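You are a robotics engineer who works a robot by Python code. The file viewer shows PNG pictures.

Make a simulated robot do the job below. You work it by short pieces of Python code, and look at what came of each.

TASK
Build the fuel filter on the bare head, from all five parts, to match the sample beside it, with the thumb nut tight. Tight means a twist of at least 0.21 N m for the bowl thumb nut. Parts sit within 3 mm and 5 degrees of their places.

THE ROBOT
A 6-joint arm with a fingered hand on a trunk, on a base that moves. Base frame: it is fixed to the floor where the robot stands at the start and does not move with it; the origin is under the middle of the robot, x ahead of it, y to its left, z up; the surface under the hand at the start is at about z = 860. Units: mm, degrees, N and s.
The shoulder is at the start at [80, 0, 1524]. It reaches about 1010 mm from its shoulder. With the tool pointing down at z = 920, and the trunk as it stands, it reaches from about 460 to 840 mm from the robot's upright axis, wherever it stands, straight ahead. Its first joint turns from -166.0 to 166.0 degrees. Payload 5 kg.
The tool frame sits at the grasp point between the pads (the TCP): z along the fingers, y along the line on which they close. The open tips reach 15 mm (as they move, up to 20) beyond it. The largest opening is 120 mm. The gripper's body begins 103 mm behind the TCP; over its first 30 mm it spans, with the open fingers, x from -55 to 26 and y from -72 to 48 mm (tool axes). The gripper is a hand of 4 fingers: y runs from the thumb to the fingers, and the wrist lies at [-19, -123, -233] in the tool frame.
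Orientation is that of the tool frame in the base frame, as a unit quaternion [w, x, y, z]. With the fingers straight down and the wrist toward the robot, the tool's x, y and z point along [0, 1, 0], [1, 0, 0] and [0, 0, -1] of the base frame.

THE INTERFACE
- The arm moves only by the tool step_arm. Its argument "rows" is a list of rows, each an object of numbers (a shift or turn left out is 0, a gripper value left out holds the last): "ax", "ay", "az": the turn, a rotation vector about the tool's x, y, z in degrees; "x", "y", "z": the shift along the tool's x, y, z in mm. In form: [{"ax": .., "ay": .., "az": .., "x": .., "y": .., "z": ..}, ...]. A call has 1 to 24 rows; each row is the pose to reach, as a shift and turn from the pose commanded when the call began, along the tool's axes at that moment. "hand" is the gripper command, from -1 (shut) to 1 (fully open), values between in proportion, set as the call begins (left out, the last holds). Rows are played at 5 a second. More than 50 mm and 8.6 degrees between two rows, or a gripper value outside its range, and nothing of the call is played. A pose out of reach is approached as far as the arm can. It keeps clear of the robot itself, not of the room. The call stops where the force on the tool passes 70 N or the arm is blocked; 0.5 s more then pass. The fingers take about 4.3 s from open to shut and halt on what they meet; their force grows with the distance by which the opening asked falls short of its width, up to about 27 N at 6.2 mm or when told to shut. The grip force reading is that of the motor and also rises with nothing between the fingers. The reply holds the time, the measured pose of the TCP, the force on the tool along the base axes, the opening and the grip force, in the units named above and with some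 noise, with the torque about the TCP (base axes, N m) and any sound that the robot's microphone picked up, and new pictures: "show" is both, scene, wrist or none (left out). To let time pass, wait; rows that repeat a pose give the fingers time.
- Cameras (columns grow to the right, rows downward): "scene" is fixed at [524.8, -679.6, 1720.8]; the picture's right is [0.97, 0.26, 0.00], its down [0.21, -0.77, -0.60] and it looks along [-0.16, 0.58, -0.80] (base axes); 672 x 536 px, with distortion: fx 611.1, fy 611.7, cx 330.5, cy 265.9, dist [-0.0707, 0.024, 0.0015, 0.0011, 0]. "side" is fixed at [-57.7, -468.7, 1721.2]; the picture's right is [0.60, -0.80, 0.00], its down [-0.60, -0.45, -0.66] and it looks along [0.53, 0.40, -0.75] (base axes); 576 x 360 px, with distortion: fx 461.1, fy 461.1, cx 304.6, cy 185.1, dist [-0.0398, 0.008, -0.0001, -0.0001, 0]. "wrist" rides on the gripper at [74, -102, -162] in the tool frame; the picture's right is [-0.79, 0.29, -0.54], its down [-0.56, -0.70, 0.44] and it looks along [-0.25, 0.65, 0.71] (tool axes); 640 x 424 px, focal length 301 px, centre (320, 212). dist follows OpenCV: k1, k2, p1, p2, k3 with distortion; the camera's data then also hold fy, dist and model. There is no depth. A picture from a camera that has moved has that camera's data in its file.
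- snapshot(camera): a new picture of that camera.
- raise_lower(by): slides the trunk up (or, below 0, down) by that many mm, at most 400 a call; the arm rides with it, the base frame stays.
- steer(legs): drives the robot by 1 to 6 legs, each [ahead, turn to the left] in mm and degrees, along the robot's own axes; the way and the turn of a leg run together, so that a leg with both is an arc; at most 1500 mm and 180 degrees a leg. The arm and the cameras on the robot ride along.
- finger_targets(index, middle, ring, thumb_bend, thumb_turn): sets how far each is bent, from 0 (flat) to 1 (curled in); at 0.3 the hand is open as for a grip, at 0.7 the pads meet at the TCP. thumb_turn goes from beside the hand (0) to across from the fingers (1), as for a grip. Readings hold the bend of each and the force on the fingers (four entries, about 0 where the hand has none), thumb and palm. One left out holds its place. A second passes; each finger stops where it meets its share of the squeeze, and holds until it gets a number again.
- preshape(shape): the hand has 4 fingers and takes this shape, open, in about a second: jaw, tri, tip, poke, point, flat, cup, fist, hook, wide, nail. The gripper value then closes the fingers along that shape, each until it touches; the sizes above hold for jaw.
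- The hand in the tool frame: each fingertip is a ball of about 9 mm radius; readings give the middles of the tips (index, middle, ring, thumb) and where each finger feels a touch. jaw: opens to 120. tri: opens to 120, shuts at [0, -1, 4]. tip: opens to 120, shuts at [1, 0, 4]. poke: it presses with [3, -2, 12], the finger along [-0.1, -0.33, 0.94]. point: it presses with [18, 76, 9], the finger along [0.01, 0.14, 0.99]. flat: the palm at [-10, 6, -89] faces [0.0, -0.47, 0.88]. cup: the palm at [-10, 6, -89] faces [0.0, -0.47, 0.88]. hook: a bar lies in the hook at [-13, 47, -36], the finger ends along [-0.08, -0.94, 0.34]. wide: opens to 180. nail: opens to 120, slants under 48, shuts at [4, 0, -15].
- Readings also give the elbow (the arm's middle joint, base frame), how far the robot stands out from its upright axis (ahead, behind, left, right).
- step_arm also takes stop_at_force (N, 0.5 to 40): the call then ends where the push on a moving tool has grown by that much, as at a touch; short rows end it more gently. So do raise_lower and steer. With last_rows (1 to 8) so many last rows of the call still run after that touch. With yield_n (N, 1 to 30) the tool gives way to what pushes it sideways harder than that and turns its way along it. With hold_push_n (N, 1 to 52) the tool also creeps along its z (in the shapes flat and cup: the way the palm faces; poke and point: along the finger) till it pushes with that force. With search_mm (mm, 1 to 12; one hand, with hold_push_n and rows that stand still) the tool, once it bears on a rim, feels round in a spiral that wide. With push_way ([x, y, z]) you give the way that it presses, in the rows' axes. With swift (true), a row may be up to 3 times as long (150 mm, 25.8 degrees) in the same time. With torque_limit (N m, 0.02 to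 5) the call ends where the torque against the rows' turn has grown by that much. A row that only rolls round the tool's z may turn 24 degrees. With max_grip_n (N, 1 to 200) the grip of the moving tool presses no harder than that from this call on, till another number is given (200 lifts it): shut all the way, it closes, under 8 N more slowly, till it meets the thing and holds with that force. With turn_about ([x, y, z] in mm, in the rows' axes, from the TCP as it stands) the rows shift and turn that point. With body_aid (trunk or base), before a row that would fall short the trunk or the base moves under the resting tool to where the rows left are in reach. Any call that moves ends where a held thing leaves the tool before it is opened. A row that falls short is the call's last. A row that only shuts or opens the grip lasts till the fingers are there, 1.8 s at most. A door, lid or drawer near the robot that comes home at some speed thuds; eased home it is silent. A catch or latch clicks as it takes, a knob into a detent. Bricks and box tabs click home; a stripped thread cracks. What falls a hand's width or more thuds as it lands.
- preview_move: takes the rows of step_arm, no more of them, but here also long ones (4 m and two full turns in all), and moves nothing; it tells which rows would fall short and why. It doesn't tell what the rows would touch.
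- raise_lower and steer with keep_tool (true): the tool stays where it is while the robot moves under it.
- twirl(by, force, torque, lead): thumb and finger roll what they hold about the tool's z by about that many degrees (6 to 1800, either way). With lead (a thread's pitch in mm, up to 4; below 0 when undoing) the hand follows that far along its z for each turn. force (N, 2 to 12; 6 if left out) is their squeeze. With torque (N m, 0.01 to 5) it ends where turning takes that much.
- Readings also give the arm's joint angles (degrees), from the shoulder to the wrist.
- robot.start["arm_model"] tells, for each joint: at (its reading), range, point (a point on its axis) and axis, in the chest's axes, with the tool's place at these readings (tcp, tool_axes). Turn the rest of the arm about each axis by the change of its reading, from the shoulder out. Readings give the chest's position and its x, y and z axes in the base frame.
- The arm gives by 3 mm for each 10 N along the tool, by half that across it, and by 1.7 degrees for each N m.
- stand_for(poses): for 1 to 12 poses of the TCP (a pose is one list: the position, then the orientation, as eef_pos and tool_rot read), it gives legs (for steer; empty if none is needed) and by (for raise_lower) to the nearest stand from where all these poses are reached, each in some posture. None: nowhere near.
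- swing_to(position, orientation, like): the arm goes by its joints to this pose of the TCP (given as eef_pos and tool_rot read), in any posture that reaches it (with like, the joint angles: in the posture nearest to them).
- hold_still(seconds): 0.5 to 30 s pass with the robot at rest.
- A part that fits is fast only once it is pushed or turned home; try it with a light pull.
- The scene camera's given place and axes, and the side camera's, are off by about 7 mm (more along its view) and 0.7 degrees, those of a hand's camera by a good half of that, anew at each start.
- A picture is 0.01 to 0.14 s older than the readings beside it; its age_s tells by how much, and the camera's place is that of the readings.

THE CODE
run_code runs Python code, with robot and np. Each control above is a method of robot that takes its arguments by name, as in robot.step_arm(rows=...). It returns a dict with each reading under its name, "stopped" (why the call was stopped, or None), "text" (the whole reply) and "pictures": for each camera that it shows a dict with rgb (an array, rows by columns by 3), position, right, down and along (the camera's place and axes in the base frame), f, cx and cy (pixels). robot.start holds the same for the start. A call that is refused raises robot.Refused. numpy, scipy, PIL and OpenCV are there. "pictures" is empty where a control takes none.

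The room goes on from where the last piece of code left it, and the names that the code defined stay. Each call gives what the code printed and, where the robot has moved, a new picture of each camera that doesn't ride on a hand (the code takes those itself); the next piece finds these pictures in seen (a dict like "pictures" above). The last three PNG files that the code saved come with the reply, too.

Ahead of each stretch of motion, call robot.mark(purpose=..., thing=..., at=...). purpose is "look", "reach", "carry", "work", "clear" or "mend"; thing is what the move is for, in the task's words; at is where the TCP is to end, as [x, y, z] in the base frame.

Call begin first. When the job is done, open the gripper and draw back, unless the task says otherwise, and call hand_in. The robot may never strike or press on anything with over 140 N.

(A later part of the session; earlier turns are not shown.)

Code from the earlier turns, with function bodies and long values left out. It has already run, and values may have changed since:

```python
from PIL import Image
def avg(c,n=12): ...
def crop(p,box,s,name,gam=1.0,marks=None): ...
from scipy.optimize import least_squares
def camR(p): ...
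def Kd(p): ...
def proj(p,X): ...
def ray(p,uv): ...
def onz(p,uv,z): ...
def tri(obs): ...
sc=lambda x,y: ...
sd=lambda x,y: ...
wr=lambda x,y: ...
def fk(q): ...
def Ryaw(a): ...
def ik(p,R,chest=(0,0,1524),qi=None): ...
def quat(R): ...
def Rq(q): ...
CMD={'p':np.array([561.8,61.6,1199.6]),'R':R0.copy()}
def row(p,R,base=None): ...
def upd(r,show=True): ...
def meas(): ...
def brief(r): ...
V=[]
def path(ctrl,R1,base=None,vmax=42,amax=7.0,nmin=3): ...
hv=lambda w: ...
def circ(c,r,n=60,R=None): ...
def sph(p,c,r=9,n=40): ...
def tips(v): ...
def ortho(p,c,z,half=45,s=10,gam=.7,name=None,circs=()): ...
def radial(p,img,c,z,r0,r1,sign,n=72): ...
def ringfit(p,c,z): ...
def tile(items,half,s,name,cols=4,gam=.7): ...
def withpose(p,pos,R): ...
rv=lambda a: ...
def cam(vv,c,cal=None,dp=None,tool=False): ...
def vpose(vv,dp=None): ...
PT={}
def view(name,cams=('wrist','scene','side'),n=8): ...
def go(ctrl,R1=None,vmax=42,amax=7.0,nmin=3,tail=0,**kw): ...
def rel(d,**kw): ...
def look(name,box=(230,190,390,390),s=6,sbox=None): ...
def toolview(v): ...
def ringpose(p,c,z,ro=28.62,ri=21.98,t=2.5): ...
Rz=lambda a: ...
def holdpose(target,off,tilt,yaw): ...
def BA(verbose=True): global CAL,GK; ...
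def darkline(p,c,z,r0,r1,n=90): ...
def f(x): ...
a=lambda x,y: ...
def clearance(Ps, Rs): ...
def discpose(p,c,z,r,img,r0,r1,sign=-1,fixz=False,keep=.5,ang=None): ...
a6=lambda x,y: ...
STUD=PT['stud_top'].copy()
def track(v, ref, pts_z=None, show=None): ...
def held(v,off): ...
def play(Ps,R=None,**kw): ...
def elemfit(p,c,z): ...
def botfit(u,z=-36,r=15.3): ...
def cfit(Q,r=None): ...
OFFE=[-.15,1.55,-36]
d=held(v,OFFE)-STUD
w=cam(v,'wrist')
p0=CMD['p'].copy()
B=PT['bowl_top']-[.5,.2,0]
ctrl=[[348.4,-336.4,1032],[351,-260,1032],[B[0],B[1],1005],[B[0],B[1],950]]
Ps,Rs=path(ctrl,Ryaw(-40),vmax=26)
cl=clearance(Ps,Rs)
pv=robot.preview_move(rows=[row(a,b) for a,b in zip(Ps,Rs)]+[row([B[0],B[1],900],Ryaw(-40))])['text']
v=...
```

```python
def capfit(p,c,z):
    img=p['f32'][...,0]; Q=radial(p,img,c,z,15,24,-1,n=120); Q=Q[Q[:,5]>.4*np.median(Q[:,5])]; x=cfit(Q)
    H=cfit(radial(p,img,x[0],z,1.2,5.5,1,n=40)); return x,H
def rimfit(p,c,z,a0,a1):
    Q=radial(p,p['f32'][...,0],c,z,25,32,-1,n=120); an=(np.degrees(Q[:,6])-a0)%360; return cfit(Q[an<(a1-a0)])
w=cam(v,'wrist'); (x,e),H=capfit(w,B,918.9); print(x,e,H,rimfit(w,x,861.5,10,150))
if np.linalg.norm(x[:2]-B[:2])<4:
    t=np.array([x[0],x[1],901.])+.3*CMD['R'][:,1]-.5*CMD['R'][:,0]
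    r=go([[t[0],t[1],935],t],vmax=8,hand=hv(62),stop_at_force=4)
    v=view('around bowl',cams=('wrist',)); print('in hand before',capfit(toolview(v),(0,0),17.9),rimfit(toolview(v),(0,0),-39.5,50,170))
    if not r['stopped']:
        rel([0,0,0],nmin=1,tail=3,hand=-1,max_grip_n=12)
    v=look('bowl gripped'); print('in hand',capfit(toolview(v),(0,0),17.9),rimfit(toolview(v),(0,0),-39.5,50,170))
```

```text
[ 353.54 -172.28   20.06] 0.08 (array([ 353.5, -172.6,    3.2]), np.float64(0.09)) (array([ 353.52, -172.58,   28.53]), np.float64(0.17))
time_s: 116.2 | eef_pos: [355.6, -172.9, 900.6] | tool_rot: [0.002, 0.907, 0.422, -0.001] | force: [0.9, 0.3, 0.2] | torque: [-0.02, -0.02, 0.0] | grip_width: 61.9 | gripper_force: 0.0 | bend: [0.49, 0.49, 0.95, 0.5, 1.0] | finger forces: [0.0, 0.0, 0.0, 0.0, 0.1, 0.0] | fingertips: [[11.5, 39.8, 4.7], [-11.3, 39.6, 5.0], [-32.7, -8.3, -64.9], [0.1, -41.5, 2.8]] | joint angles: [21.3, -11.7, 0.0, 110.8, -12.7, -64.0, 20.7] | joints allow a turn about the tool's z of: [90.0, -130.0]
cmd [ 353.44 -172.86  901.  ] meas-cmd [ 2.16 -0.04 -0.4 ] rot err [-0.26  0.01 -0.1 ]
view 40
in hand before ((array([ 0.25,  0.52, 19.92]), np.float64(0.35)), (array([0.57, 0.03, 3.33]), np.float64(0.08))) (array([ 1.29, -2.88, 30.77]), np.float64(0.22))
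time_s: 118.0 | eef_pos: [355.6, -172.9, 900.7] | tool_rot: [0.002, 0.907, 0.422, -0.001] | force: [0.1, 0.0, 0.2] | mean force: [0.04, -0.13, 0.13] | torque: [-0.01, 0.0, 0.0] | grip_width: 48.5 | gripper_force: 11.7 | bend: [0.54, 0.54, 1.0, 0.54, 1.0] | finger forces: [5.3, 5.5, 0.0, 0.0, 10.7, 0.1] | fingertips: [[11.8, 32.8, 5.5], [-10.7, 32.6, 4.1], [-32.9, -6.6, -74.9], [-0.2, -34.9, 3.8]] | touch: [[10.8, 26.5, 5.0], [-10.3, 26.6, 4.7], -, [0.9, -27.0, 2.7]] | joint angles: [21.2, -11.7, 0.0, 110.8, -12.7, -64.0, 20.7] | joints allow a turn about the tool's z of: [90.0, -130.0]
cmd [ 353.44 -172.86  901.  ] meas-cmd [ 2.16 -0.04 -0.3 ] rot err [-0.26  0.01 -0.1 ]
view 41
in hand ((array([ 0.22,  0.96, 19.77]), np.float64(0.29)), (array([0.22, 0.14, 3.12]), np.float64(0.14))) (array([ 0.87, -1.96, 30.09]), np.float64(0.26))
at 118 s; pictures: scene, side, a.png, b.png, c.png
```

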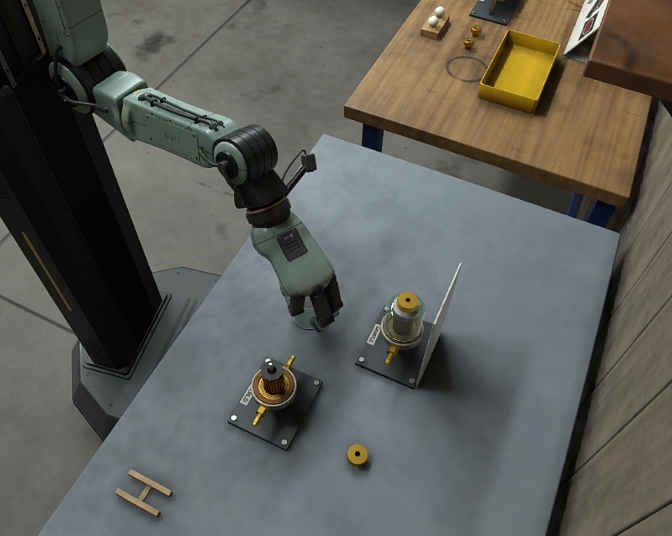

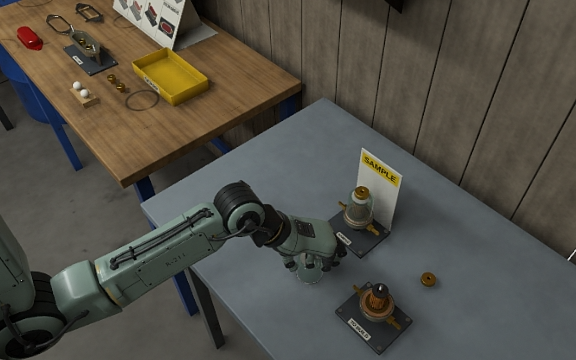

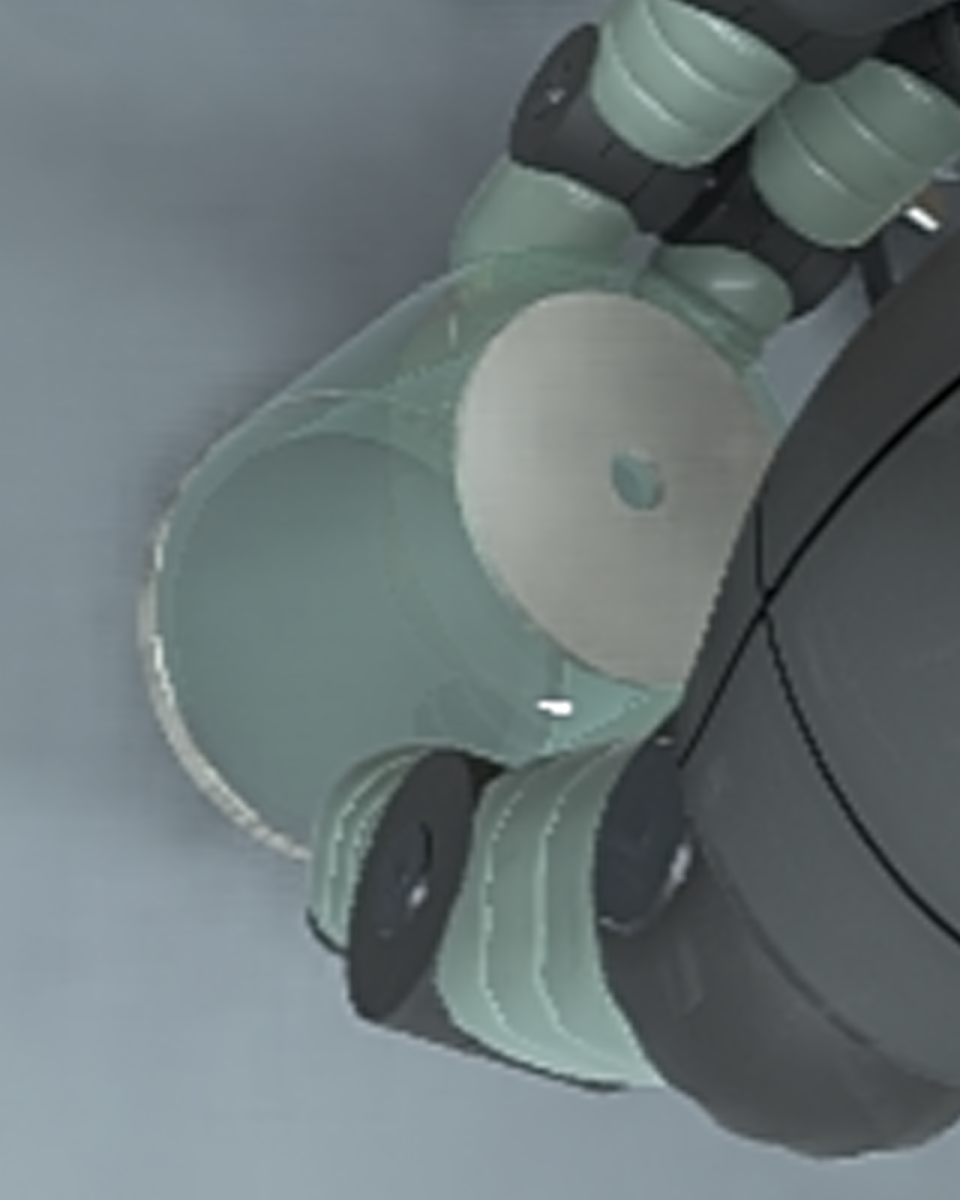

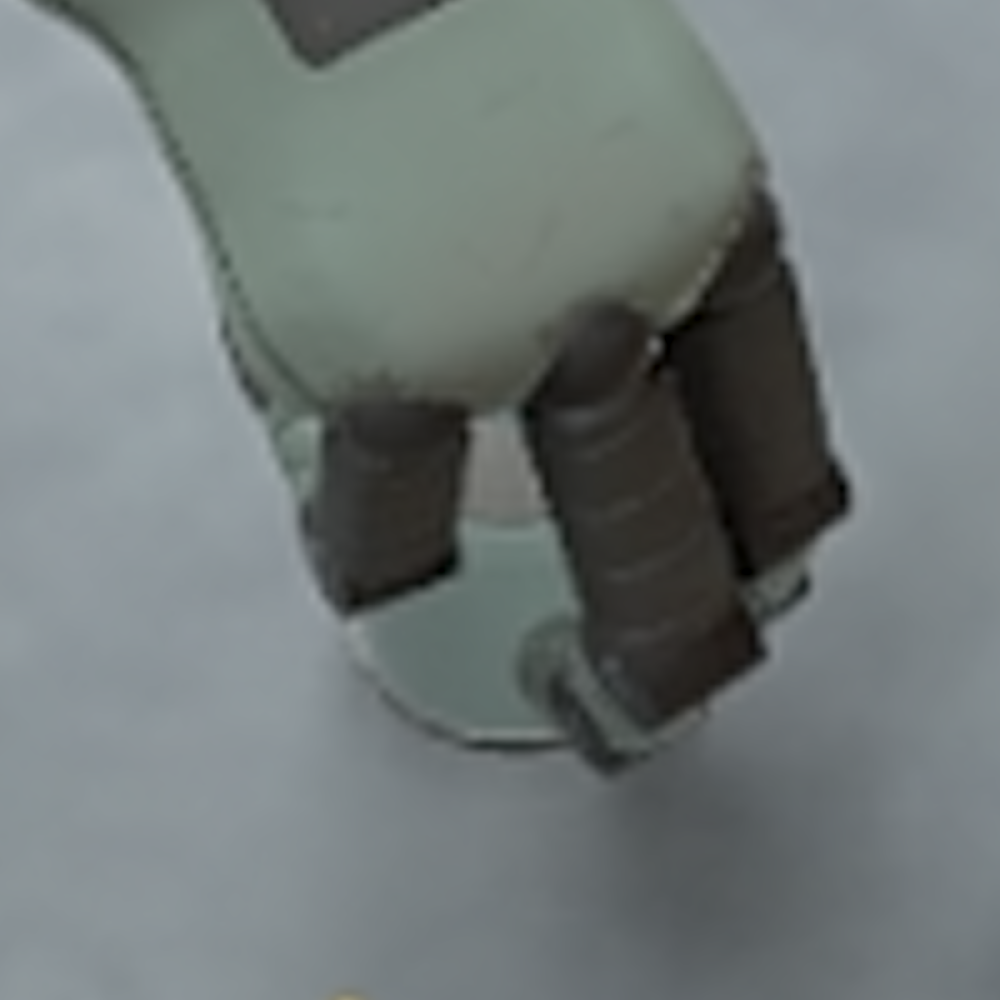

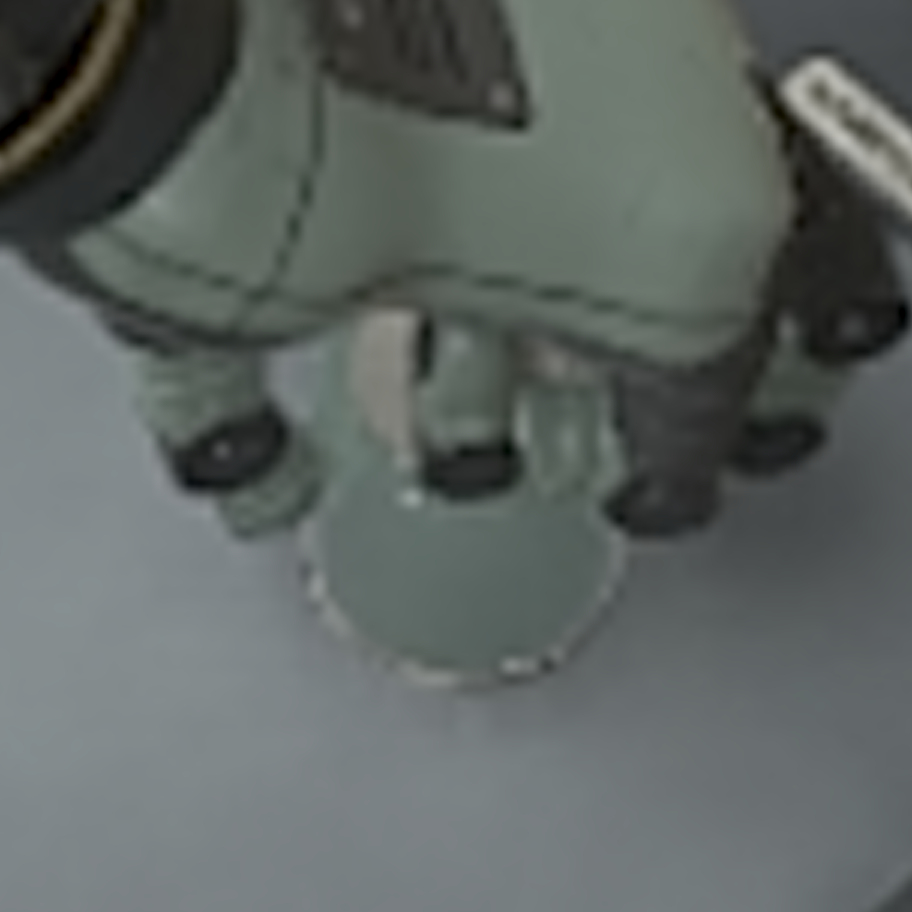

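```python
robot.mark(purpose='carry',thing='bowl',at=[349,-336,964])
DP=np.array([.5,.2,0])
p,R=holdpose([STUD[0],STUD[1],1001],[.3,.2,-40],[0,0],-60); p=p-DP
ctrl=[[353.4,-172.9,1000],[352,-220,1066],[p[0],p[1],1066],p]
Ps,Rs=path(ctrl,R,vmax=26); cl=clearance(Ps,Rs); print(cl); print(Ps[-7:])
pv=robot.preview_move(rows=[row(a,b) for a,b in zip(Ps,Rs)])['text']; print(pv)
if cl.min()>20 and pv.startswith('every'):
    go(ctrl,R,vmax=26)
    v=look('bowl over stud'); track(v,V[26]); print('in hand',capfit(toolview(v),(0,0),17.9),rimfit(toolview(v),(0,0),-39.5,50,170))
    Image.fromarray(np.hstack([crop(u['wrist'],(245,225,365,345),6,None,.8) for u in(V[-3],V[-1])])).save('b.png')
```

```text
[ 36.  37.  39.  41.  43.  48.  62.  82. 101. 117. 131. 142. 149. 149. 148.]
[[ 351.51 -238.06 1061.02]
 [ 350.85 -262.23 1065.35]
 [ 350.17 -286.8  1065.83]
 [ 349.51 -311.18 1062.93]
 [ 349.01 -329.3  1054.73]
 [ 348.85 -335.2  1044.67]
 [ 348.84 -335.54 1041.  ]]
every row is in reach
fingertips at the last pose, as now bent (base frame): [[377.0, -358.0, 1036.0], [357.0, -369.0, 1036.0], [318.0, -346.0, 1116.0], [333.0, -305.0, 1038.0]]
time_s: 121.5 | eef_pos: [350.9, -335.7, 1041.4] | tool_rot: [-0.001, 0.966, 0.259, 0.002] | force: [0.4, 0.2, -1.1] | torque: [0.04, -0.02, 0.02] | grip_width: 48.7 | gripper_force: 12.0 | bend: [0.54, 0.54, 1.0, 0.53, 1.0] | finger forces: [5.7, 5.4, 0.1, 0.1, 10.9, 0.1] | fingertips: [[10.9, 32.4, 4.8], [-10.7, 32.6, 4.1], [-33.3, -4.4, -77.4], [1.2, -35.0, 3.4]] | touch: [[9.6, 27.1, 4.1], [-9.8, 26.3, 4.3], -, [2.3, -27.1, 2.6]] | joint angles: [38.6, 5.5, 0.0, 117.3, -12.6, -87.8, 18.0] | joints allow a turn about the tool's z of: [60.0, -100.0]
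cmd [ 348.84 -335.54 1041.  ] meas-cmd [ 2.06 -0.16  0.4 ] rot err [ 0.17 -0.19  0.02]
view 42
track ['b1', 'b2', 'nut_top', 'sb4', 'sb3'] [ 0.76 -0.21 -0.38 -0.01 -0.03 -0.04] res [-0.1 -0.2  0.1  0.1  0.1  0.   0.  -0.1 -0.1  0.1]
in hand ((array([ 0.38,  0.95, 19.82]), np.float64(0.53)), (array([ 0.54, -0.1 ,  2.85]), np.float64(0.24))) (array([ 0.02,  1.2 , 28.48]), np.float64(0.14))
at 121 s; pictures: scene, side, a.png, c.png, b.png
```

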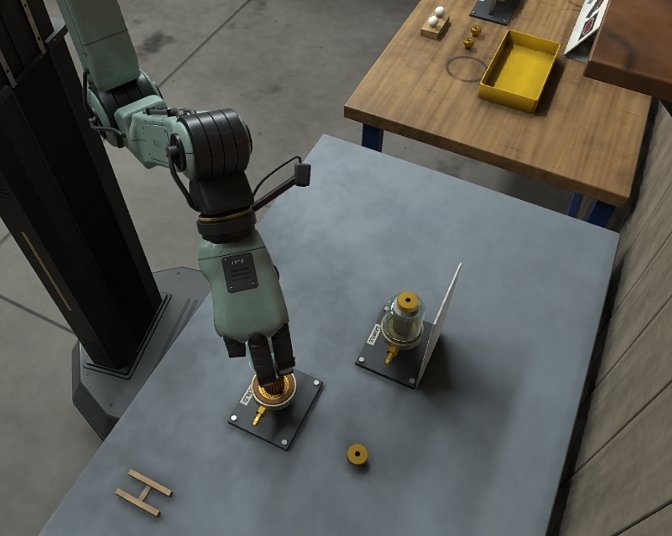

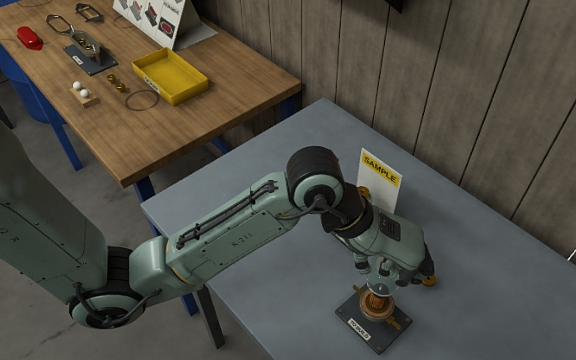

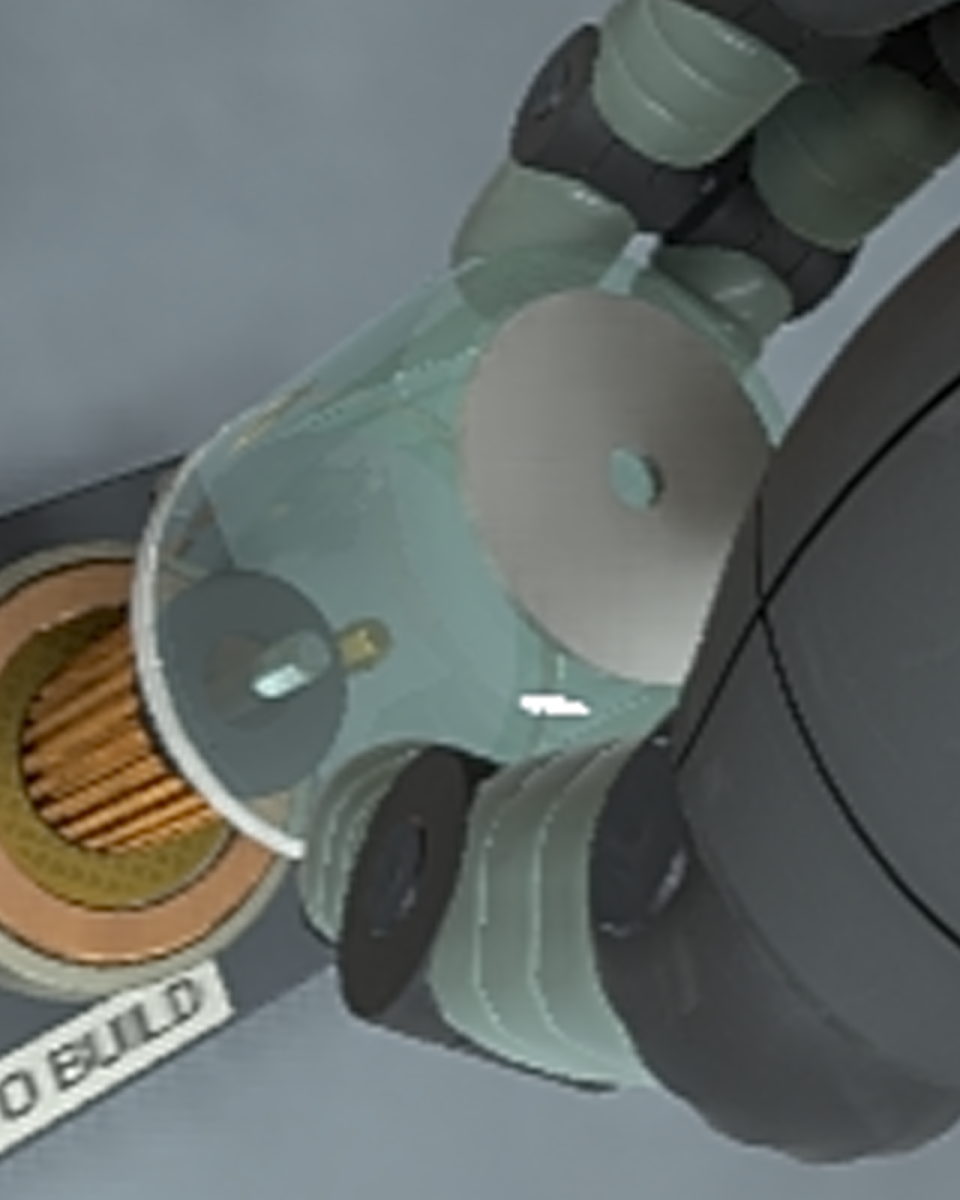

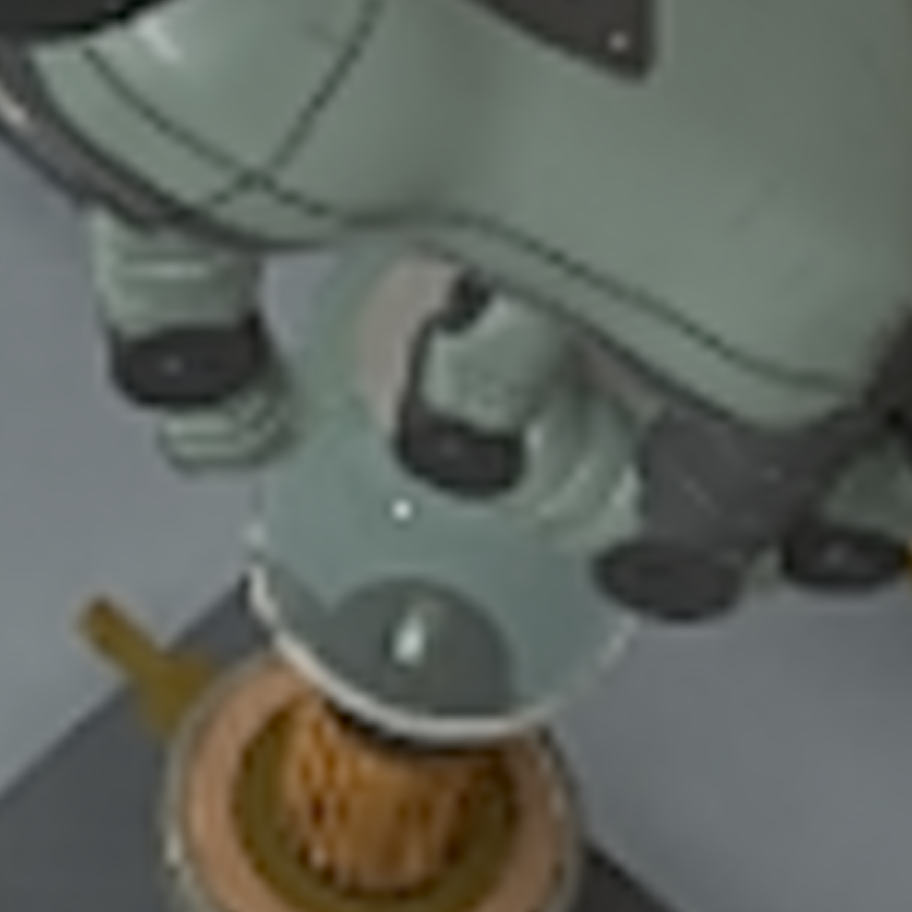

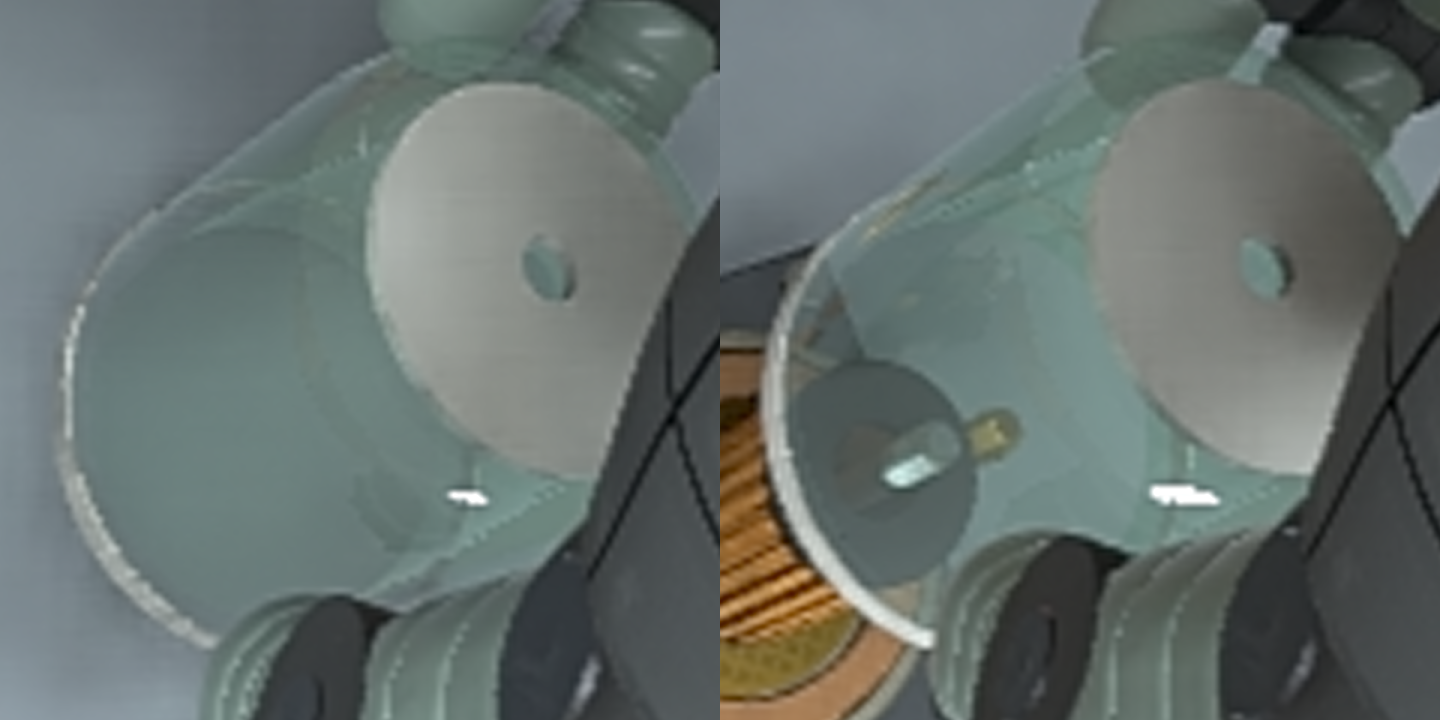

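```python
h=onz(toolview(v),a6(637.5,479),17.9)[0]; print(h); OFFB=[h[0],h[1]+.05,17.9]
p,R=holdpose([STUD[0],STUD[1],995.5],OFFB,[.9,.4],-60); p=p-v['dp'][:3]
r=go([[p[0],p[1],1030],p],R,vmax=6,stop_at_force=3)
v=look('bowl at tip'); track(v,V[26]); print('hole-stud',held(v,OFFB)-STUD)
w=cam(v,'wrist'); crop(w,(315,250,360,290),22,'b.png',.8,proj(w,circ(STUD,1.7,12)))
```

```text
[ 0.38  0.21 17.9 ]
time_s: 124.9 | eef_pos: [350.2, -335.9, 977.3] | tool_rot: [0.006, 0.966, 0.259, -0.005] | force: [0.2, -0.1, -0.9] | torque: [0.01, -0.02, -0.02] | grip_width: 48.6 | gripper_force: 12.4 | bend: [0.54, 0.54, 1.0, 0.54, 1.0] | finger forces: [5.1, 5.6, 0.0, 0.0, 10.6, 0.1] | fingertips: [[10.9, 32.4, 4.8], [-10.7, 32.6, 4.1], [-33.3, -4.4, -77.4], [0.6, -34.9, 3.5]] | touch: [[10.5, 26.9, 4.4], [-10.2, 26.1, 5.1], -, [1.1, -27.6, 3.4]] | joint angles: [38.0, 1.9, 0.0, 110.0, -14.1, -76.8, 20.5] | joints allow a turn about the tool's z of: [80.0, -120.0]
cmd [ 348.3  -335.34  977.98] meas-cmd [ 1.9  -0.56 -0.68] rot err [-0.02 -0.2   0.02]
view 43
track ['b1', 'b2', 'nut_top', 'sb4', 'sb3'] [ 0.93 -0.53  0.03 -0.02 -0.06 -0.04] res [-0.2 -0.1  0.2  0.1 -0.1 -0.2 -0.   0.2  0.1 -0.1]
hole-stud [ 0.15 -0.32  7.13]
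at 125 s; pictures: scene, side, a.png, c.png, b.png
```

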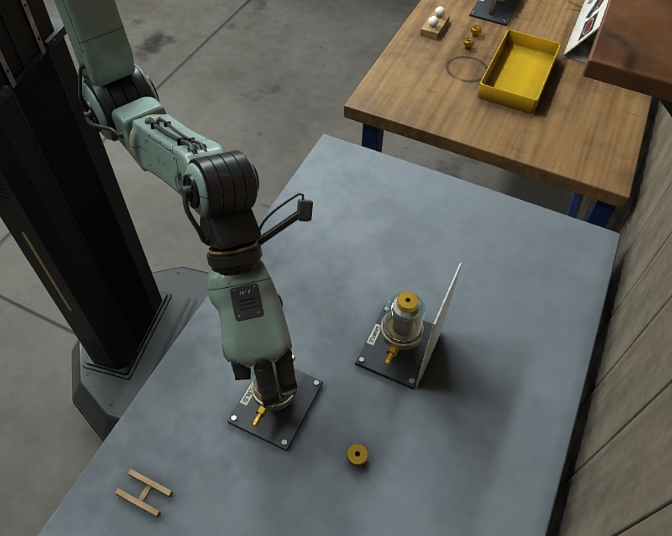

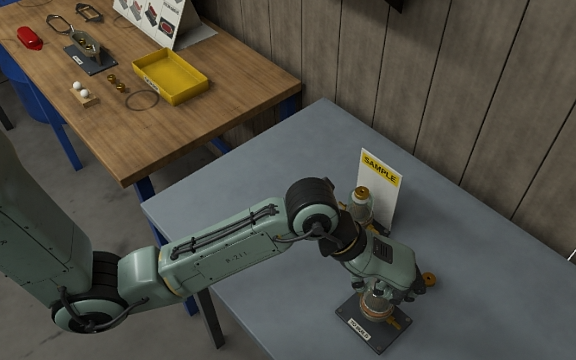

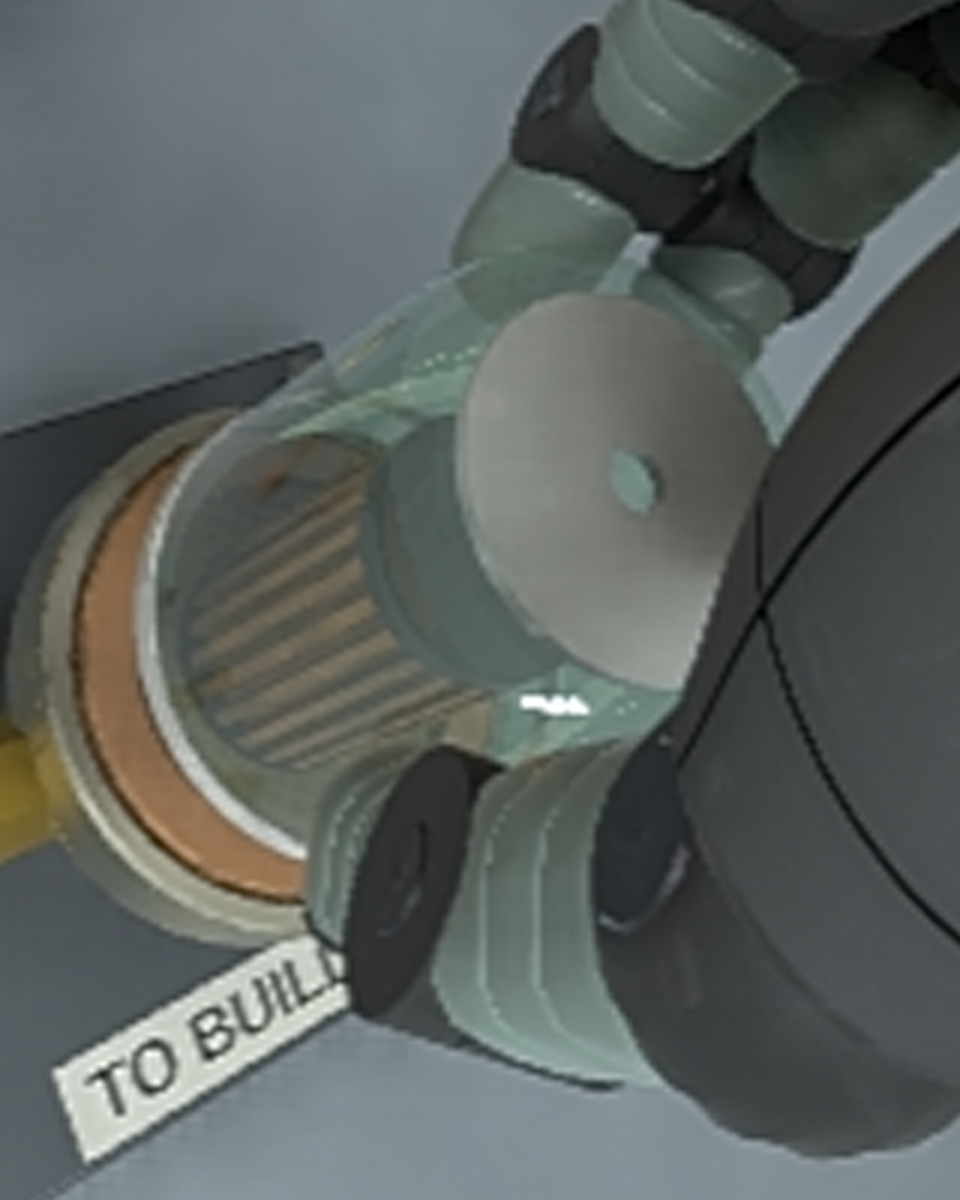

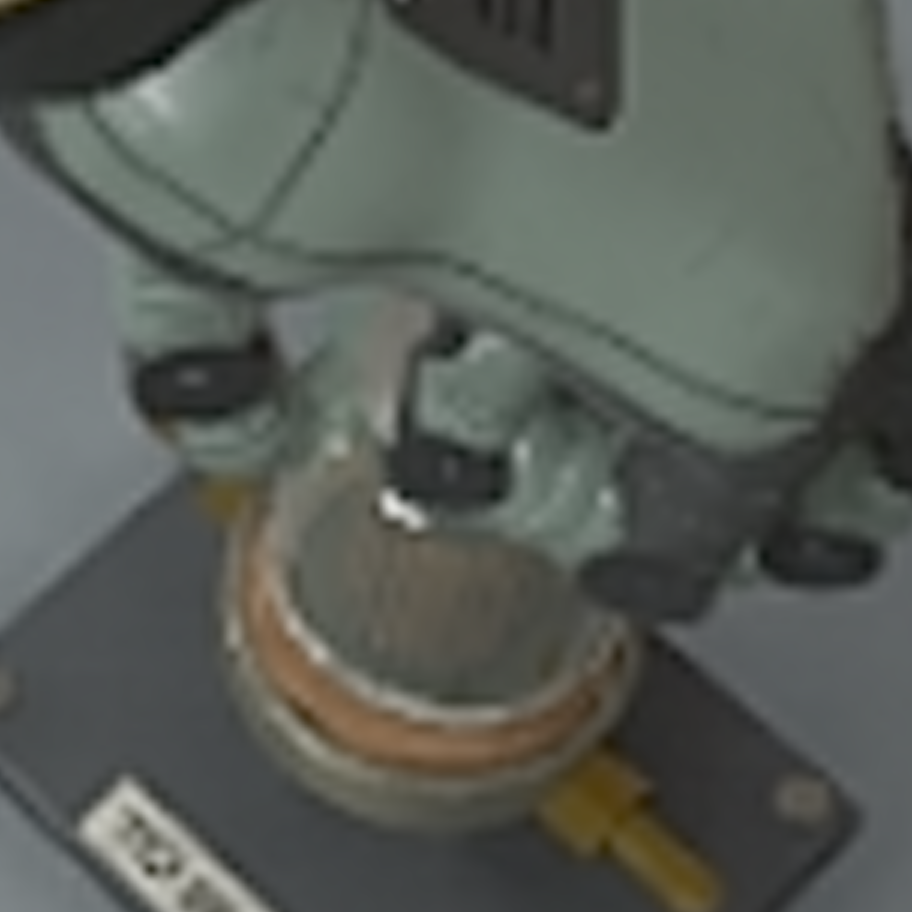

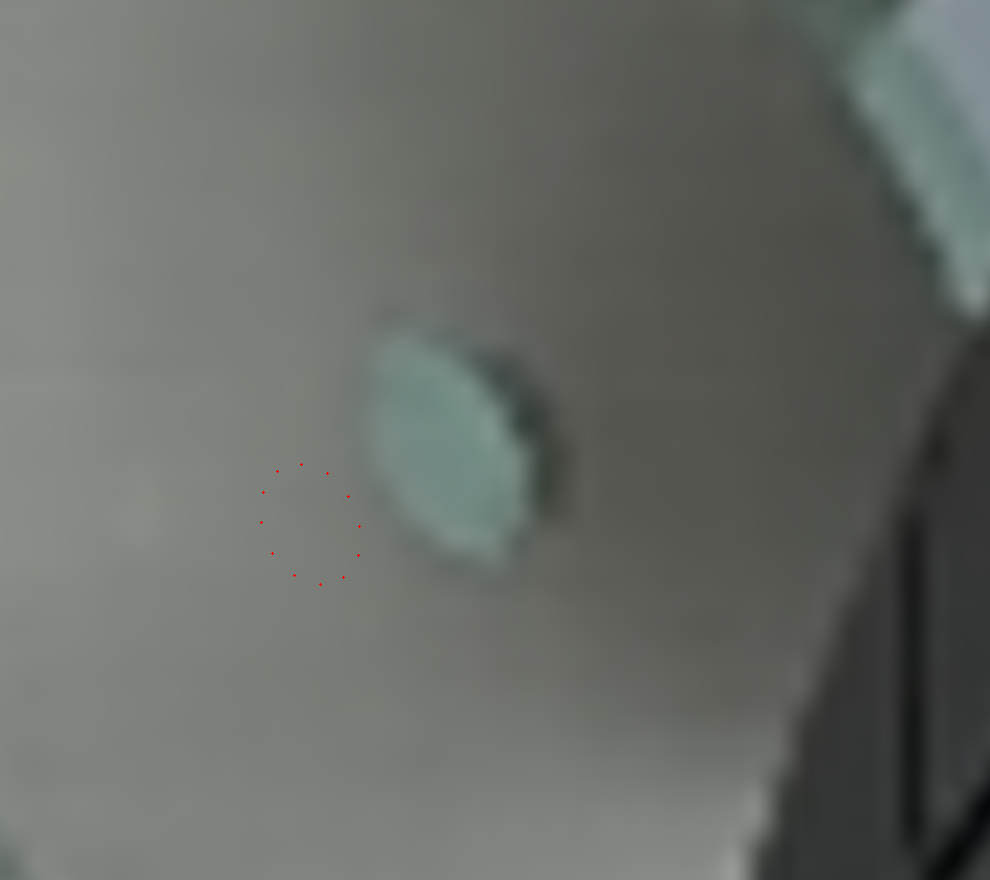

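```python
h=onz(toolview(v),(335.7,269.65),17.9)[0]; print(h,rimfit(toolview(v),(0,0),-39.5,50,170)); OFFB=[h[0],h[1],17.9]
p,R=holdpose([STUD[0],STUD[1],994],OFFB,[.4,.2],-60); p=p-v['dp'][:3]; print(p-CMD['p'])
r=play([p-[0,0,z] for z in np.arange(0,16.5,1.25)],R,stop_at_force=3)
v=look('bowl down'); track(v,V[26]); print('hole',held(v,OFFB),STUD)
w=cam(v,'wrist'); crop(w,(315,250,360,290),22,'b.png',.8,proj(w,circ(STUD,1.7,12)))
```

```text
[ 0.19  0.25 17.9 ] (array([ 0.53,  0.19, 29.17]), np.float64(0.17))
[ 0.04  0.29 -1.91]
time_s: 128.0 | eef_pos: [350.1, -335.0, 964.8] | tool_rot: [0.003, 0.966, 0.259, -0.004] | force: [0.6, -0.8, 0.3] | torque: [0.0, -0.01, -0.01] | grip_width: 48.6 | gripper_force: 11.7 | bend: [0.54, 0.54, 1.0, 0.54, 1.0] | finger forces: [5.4, 5.7, 0.1, 0.0, 10.7, 0.1] | fingertips: [[10.9, 32.4, 4.8], [-10.7, 32.6, 4.1], [-33.3, -4.4, -77.4], [0.6, -34.9, 3.5]] | touch: [[9.5, 27.5, 4.9], [-9.5, 26.2, 4.9], -, [1.0, -26.9, 2.5]] | joint angles: [38.2, 1.7, 0.0, 108.1, -13.8, -75.3, 20.9] | joints allow a turn about the tool's z of: [80.0, -130.0] | stopped in row 13: the force on the tool changed by as much as was asked; the commanded pose now lies on the row's line, as far along as the tool got
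STOP
cmd [ 348.35 -335.04  964.8 ] meas-cmd [ 1.75  0.04 -0.  ]
view 44
track ['b1', 'b2', 'nut_top', 'sb4', 'sb3'] [ 0.56 -0.64 -0.37 -0.02  0.03 -0.02] res [ 0.   0.   0.  -0.2 -0.  -0.  -0.1  0.   0.1  0.2]
hole [ 349.31 -335.6   982.34] [ 349.67 -335.5   988.78]
at 128 s; pictures: scene, side, a.png, c.png, b.png
```

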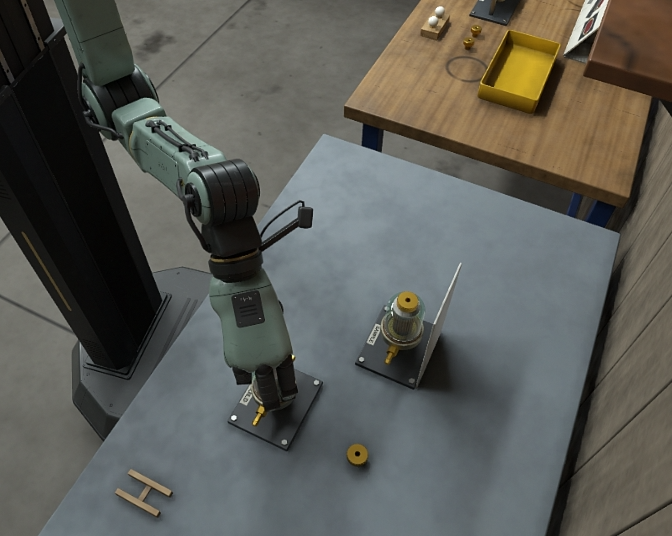

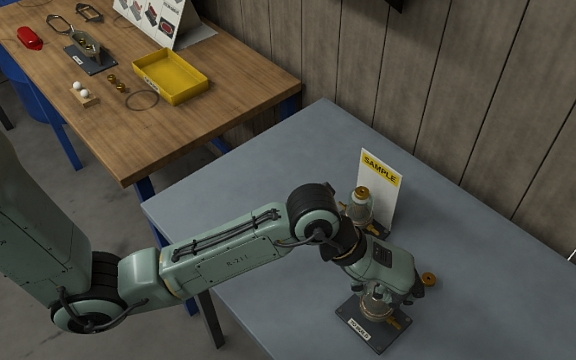

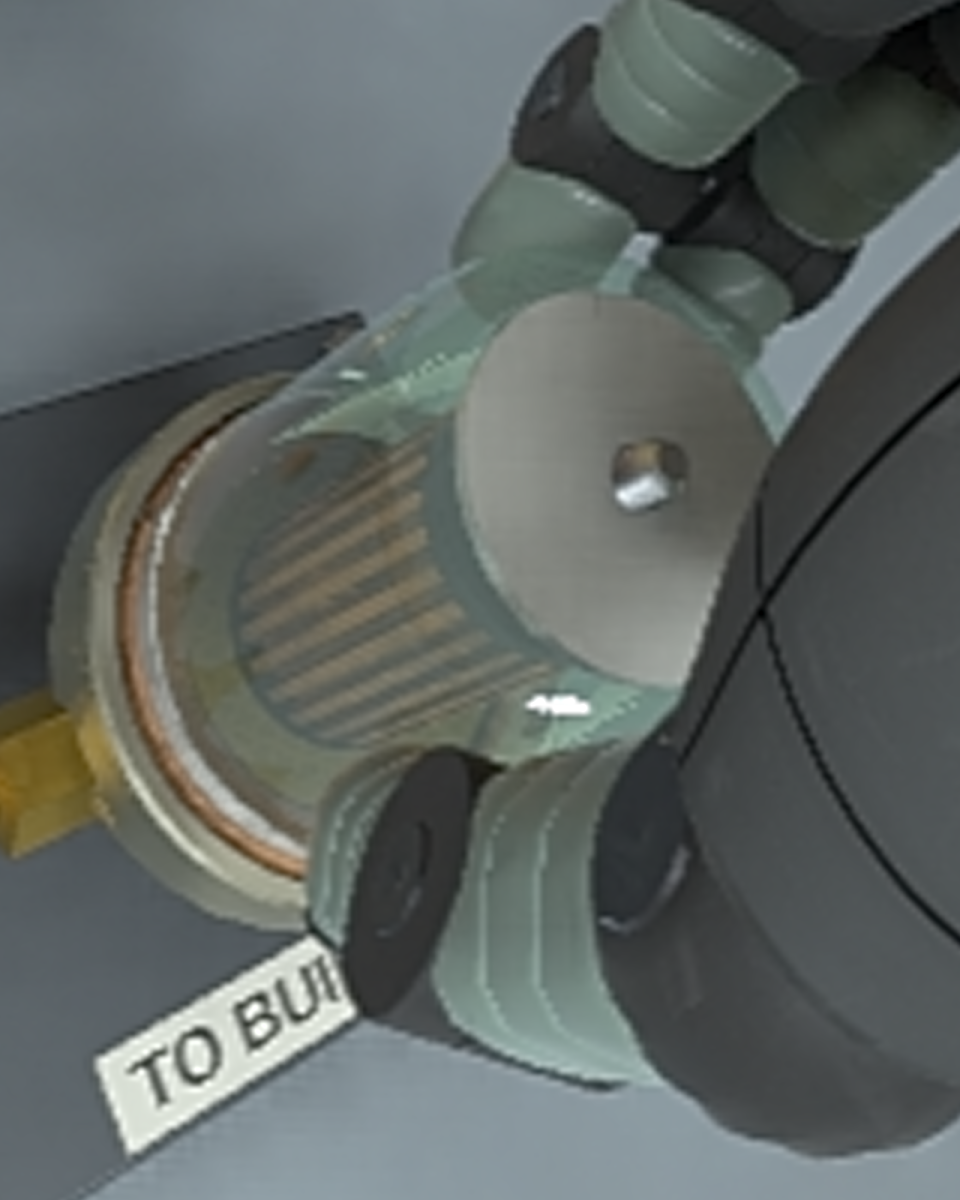

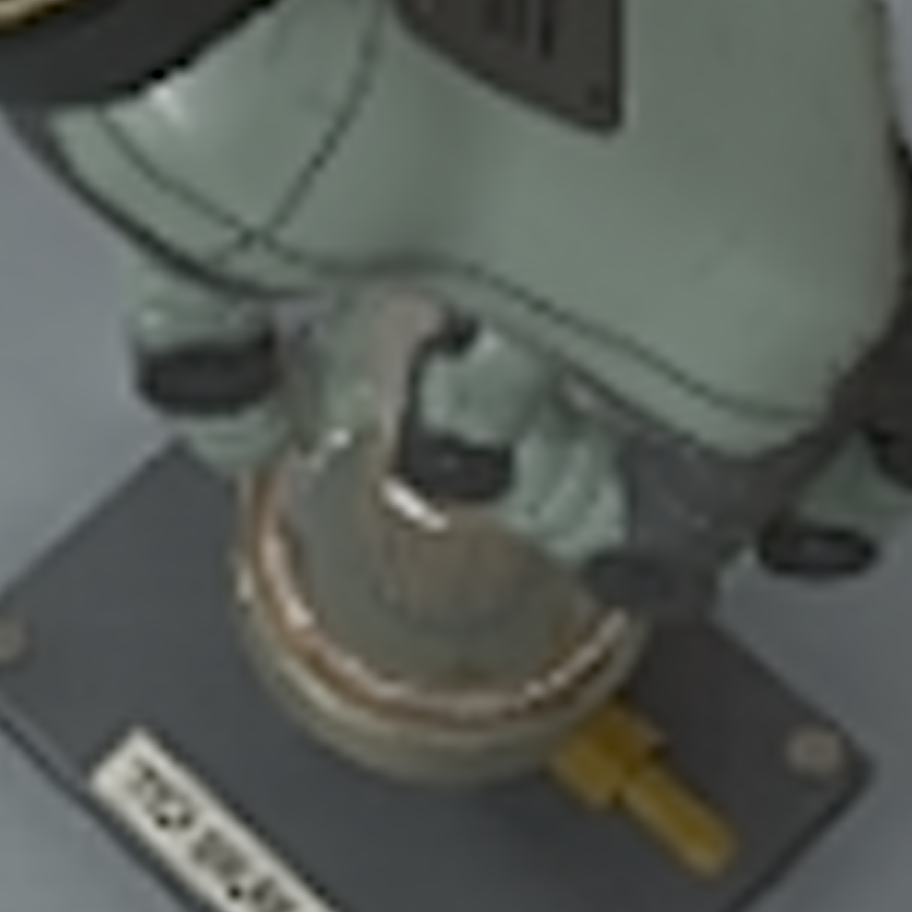

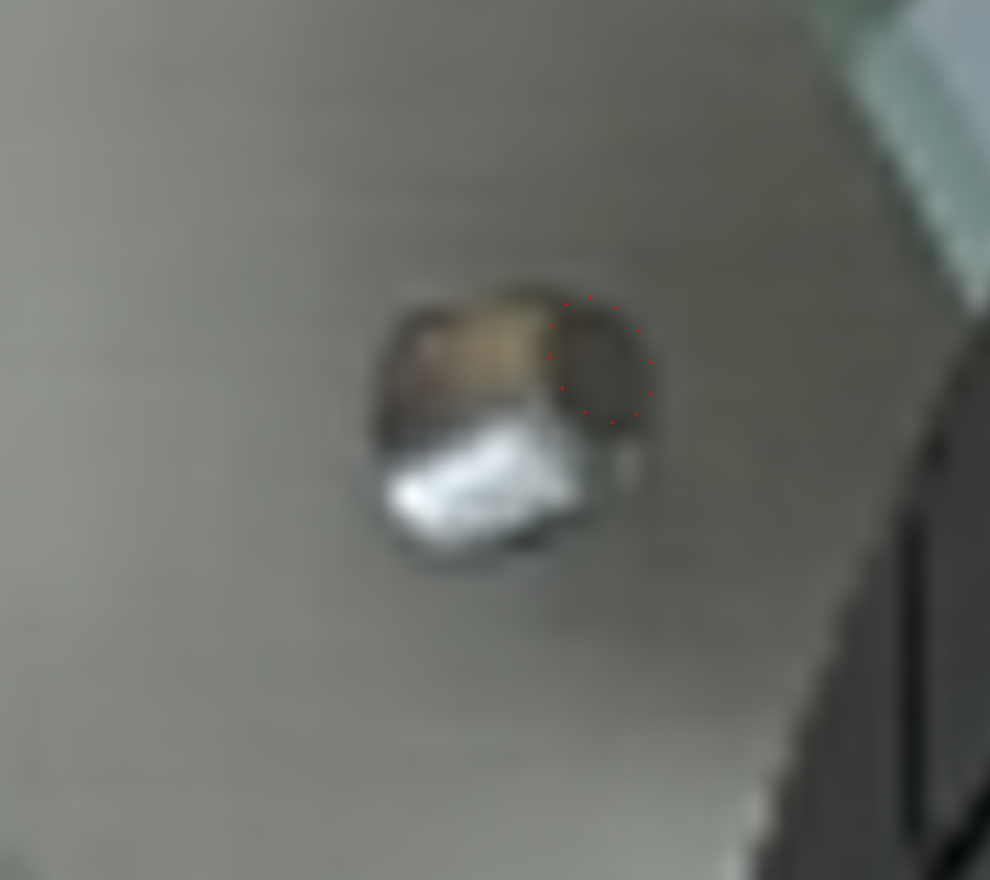

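```python
robot.mark(purpose='clear',thing='bowl',at=[348,-335,1015])
p0=CMD['p'].copy()
play([p0+[0,0,z] for z in(0,0,1,6,17,32,44,50)],hand=hv(74))
v=view('bowl placed'); track(v,V[26]); VB=v
w=cam(v,'wrist'); print('cap',capfit(w,STUD,982.3))
robot.mark(purpose='reach',thing='thumb nut',at=[487,-384,876.5])
brief(robot.preshape(shape='tip'))
Nn=PT['nut_top']-[.7,.2,0]-1.0*Ryaw(-35)[:,0]
ctrl=[[440,-367,1020],[Nn[0],Nn[1],980],[Nn[0],Nn[1],902]]
Ps,Rs=path(ctrl,Ryaw(-35),vmax=21); cl=clearance(Ps,Rs); print(cl)
if cl.min()>20:
    go(ctrl,Ryaw(-35),vmax=21,hand=hv(44))
    v=look('above nut')
    crop(v['scene'],(235,335,315,425),11,'b.png',.7); crop(VB['wrist'],(230,220,370,370),7,'c.png',.8)
```

```text
time_s: 131.0 | eef_pos: [350.3, -334.9, 1014.0] | tool_rot: [0.003, 0.966, 0.259, -0.004] | force: [0.5, -0.4, -0.5] | torque: [-0.02, -0.01, 0.04] | grip_width: 73.5 | gripper_force: 0.0 | bend: [0.45, 0.45, 0.95, 0.45, 0.99] | finger forces: [0.0, 0.0, 0.0, 0.0, 0.0, 0.0] | fingertips: [[11.9, 46.8, 5.4], [-11.0, 45.8, 5.2], [-33.2, -8.4, -64.8], [-0.6, -46.4, 3.2]] | joint angles: [38.2, 3.7, 0.0, 114.5, -13.4, -83.4, 18.9] | joints allow a turn about the tool's z of: [70.0, -110.0]
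cmd [ 348.35 -335.04 1014.8 ] meas-cmd [ 1.95  0.14 -0.8 ]
view 45
track ['b1', 'b2', 'nut_top', 'sb4', 'sb3'] [ 0.18 -0.47 -0.68 -0.04  0.02 -0.  ] res [-0.   0.   0.1 -0.1 -0.1 -0.2 -0.1  0.1  0.2  0.2]
cap ((array([ 349.63, -335.47,   20.08]), np.float64(0.09)), (array([ 349.32, -336.76,    3.9 ]), np.float64(0.25)))
time_s: 131.9 | eef_pos: [350.2, -334.9, 1013.6] | tool_rot: [0.002, 0.966, 0.259, -0.005] | force: [-1.5, -0.5, 0.2] | torque: [-0.02, -0.05, -0.02] | grip_width: 108.0 | gripper_force: 0.3 | bend: [0.31, 0.91, 0.95, 0.33, 0.98] | finger forces: [0.0, 0.0, 0.0, 0.0, 0.0, 0.0] | fingertips: [[0.3, 68.4, 3.1], [-12.3, -3.7, -50.7], [-33.2, -8.4, -64.8], [-0.3, -69.5, 1.0]] | joint angles: [38.2, 3.8, 0.0, 114.5, -13.5, -83.4, 18.9]
[143. 137. 128. 118. 110. 103.  97.  95.  95.  94.  85.  80.  74.  72.]
time_s: 135.0 | eef_pos: [488.1, -385.3, 901.0] | tool_rot: [0.0, 0.887, 0.462, 0.003] | force: [0.4, -0.2, 0.3] | torque: [0.02, -0.02, 0.03] | grip_width: 43.7 | gripper_force: 0.0 | bend: [0.55, 0.93, 0.95, 0.55, 1.0] | finger forces: [0.0, 0.1, 0.0, 0.1, 0.1, 0.0] | fingertips: [[0.2, 30.9, 5.0], [-12.3, -4.6, -55.1], [-33.2, -8.4, -64.8], [0.0, -32.2, 3.0]] | joint angles: [39.4, 20.7, 0.0, 72.0, 3.5, -55.8, -5.5] | joints allow a turn about the tool's z of: [90.0, -70.0]
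cmd [ 486.   -384.69  902.  ] meas-cmd [ 2.1  -0.61 -1.  ] rot err [ 0.16 -0.3   0.03]
view 46
at 135 s; pictures: scene, side, a.png, b.png, c.png
```

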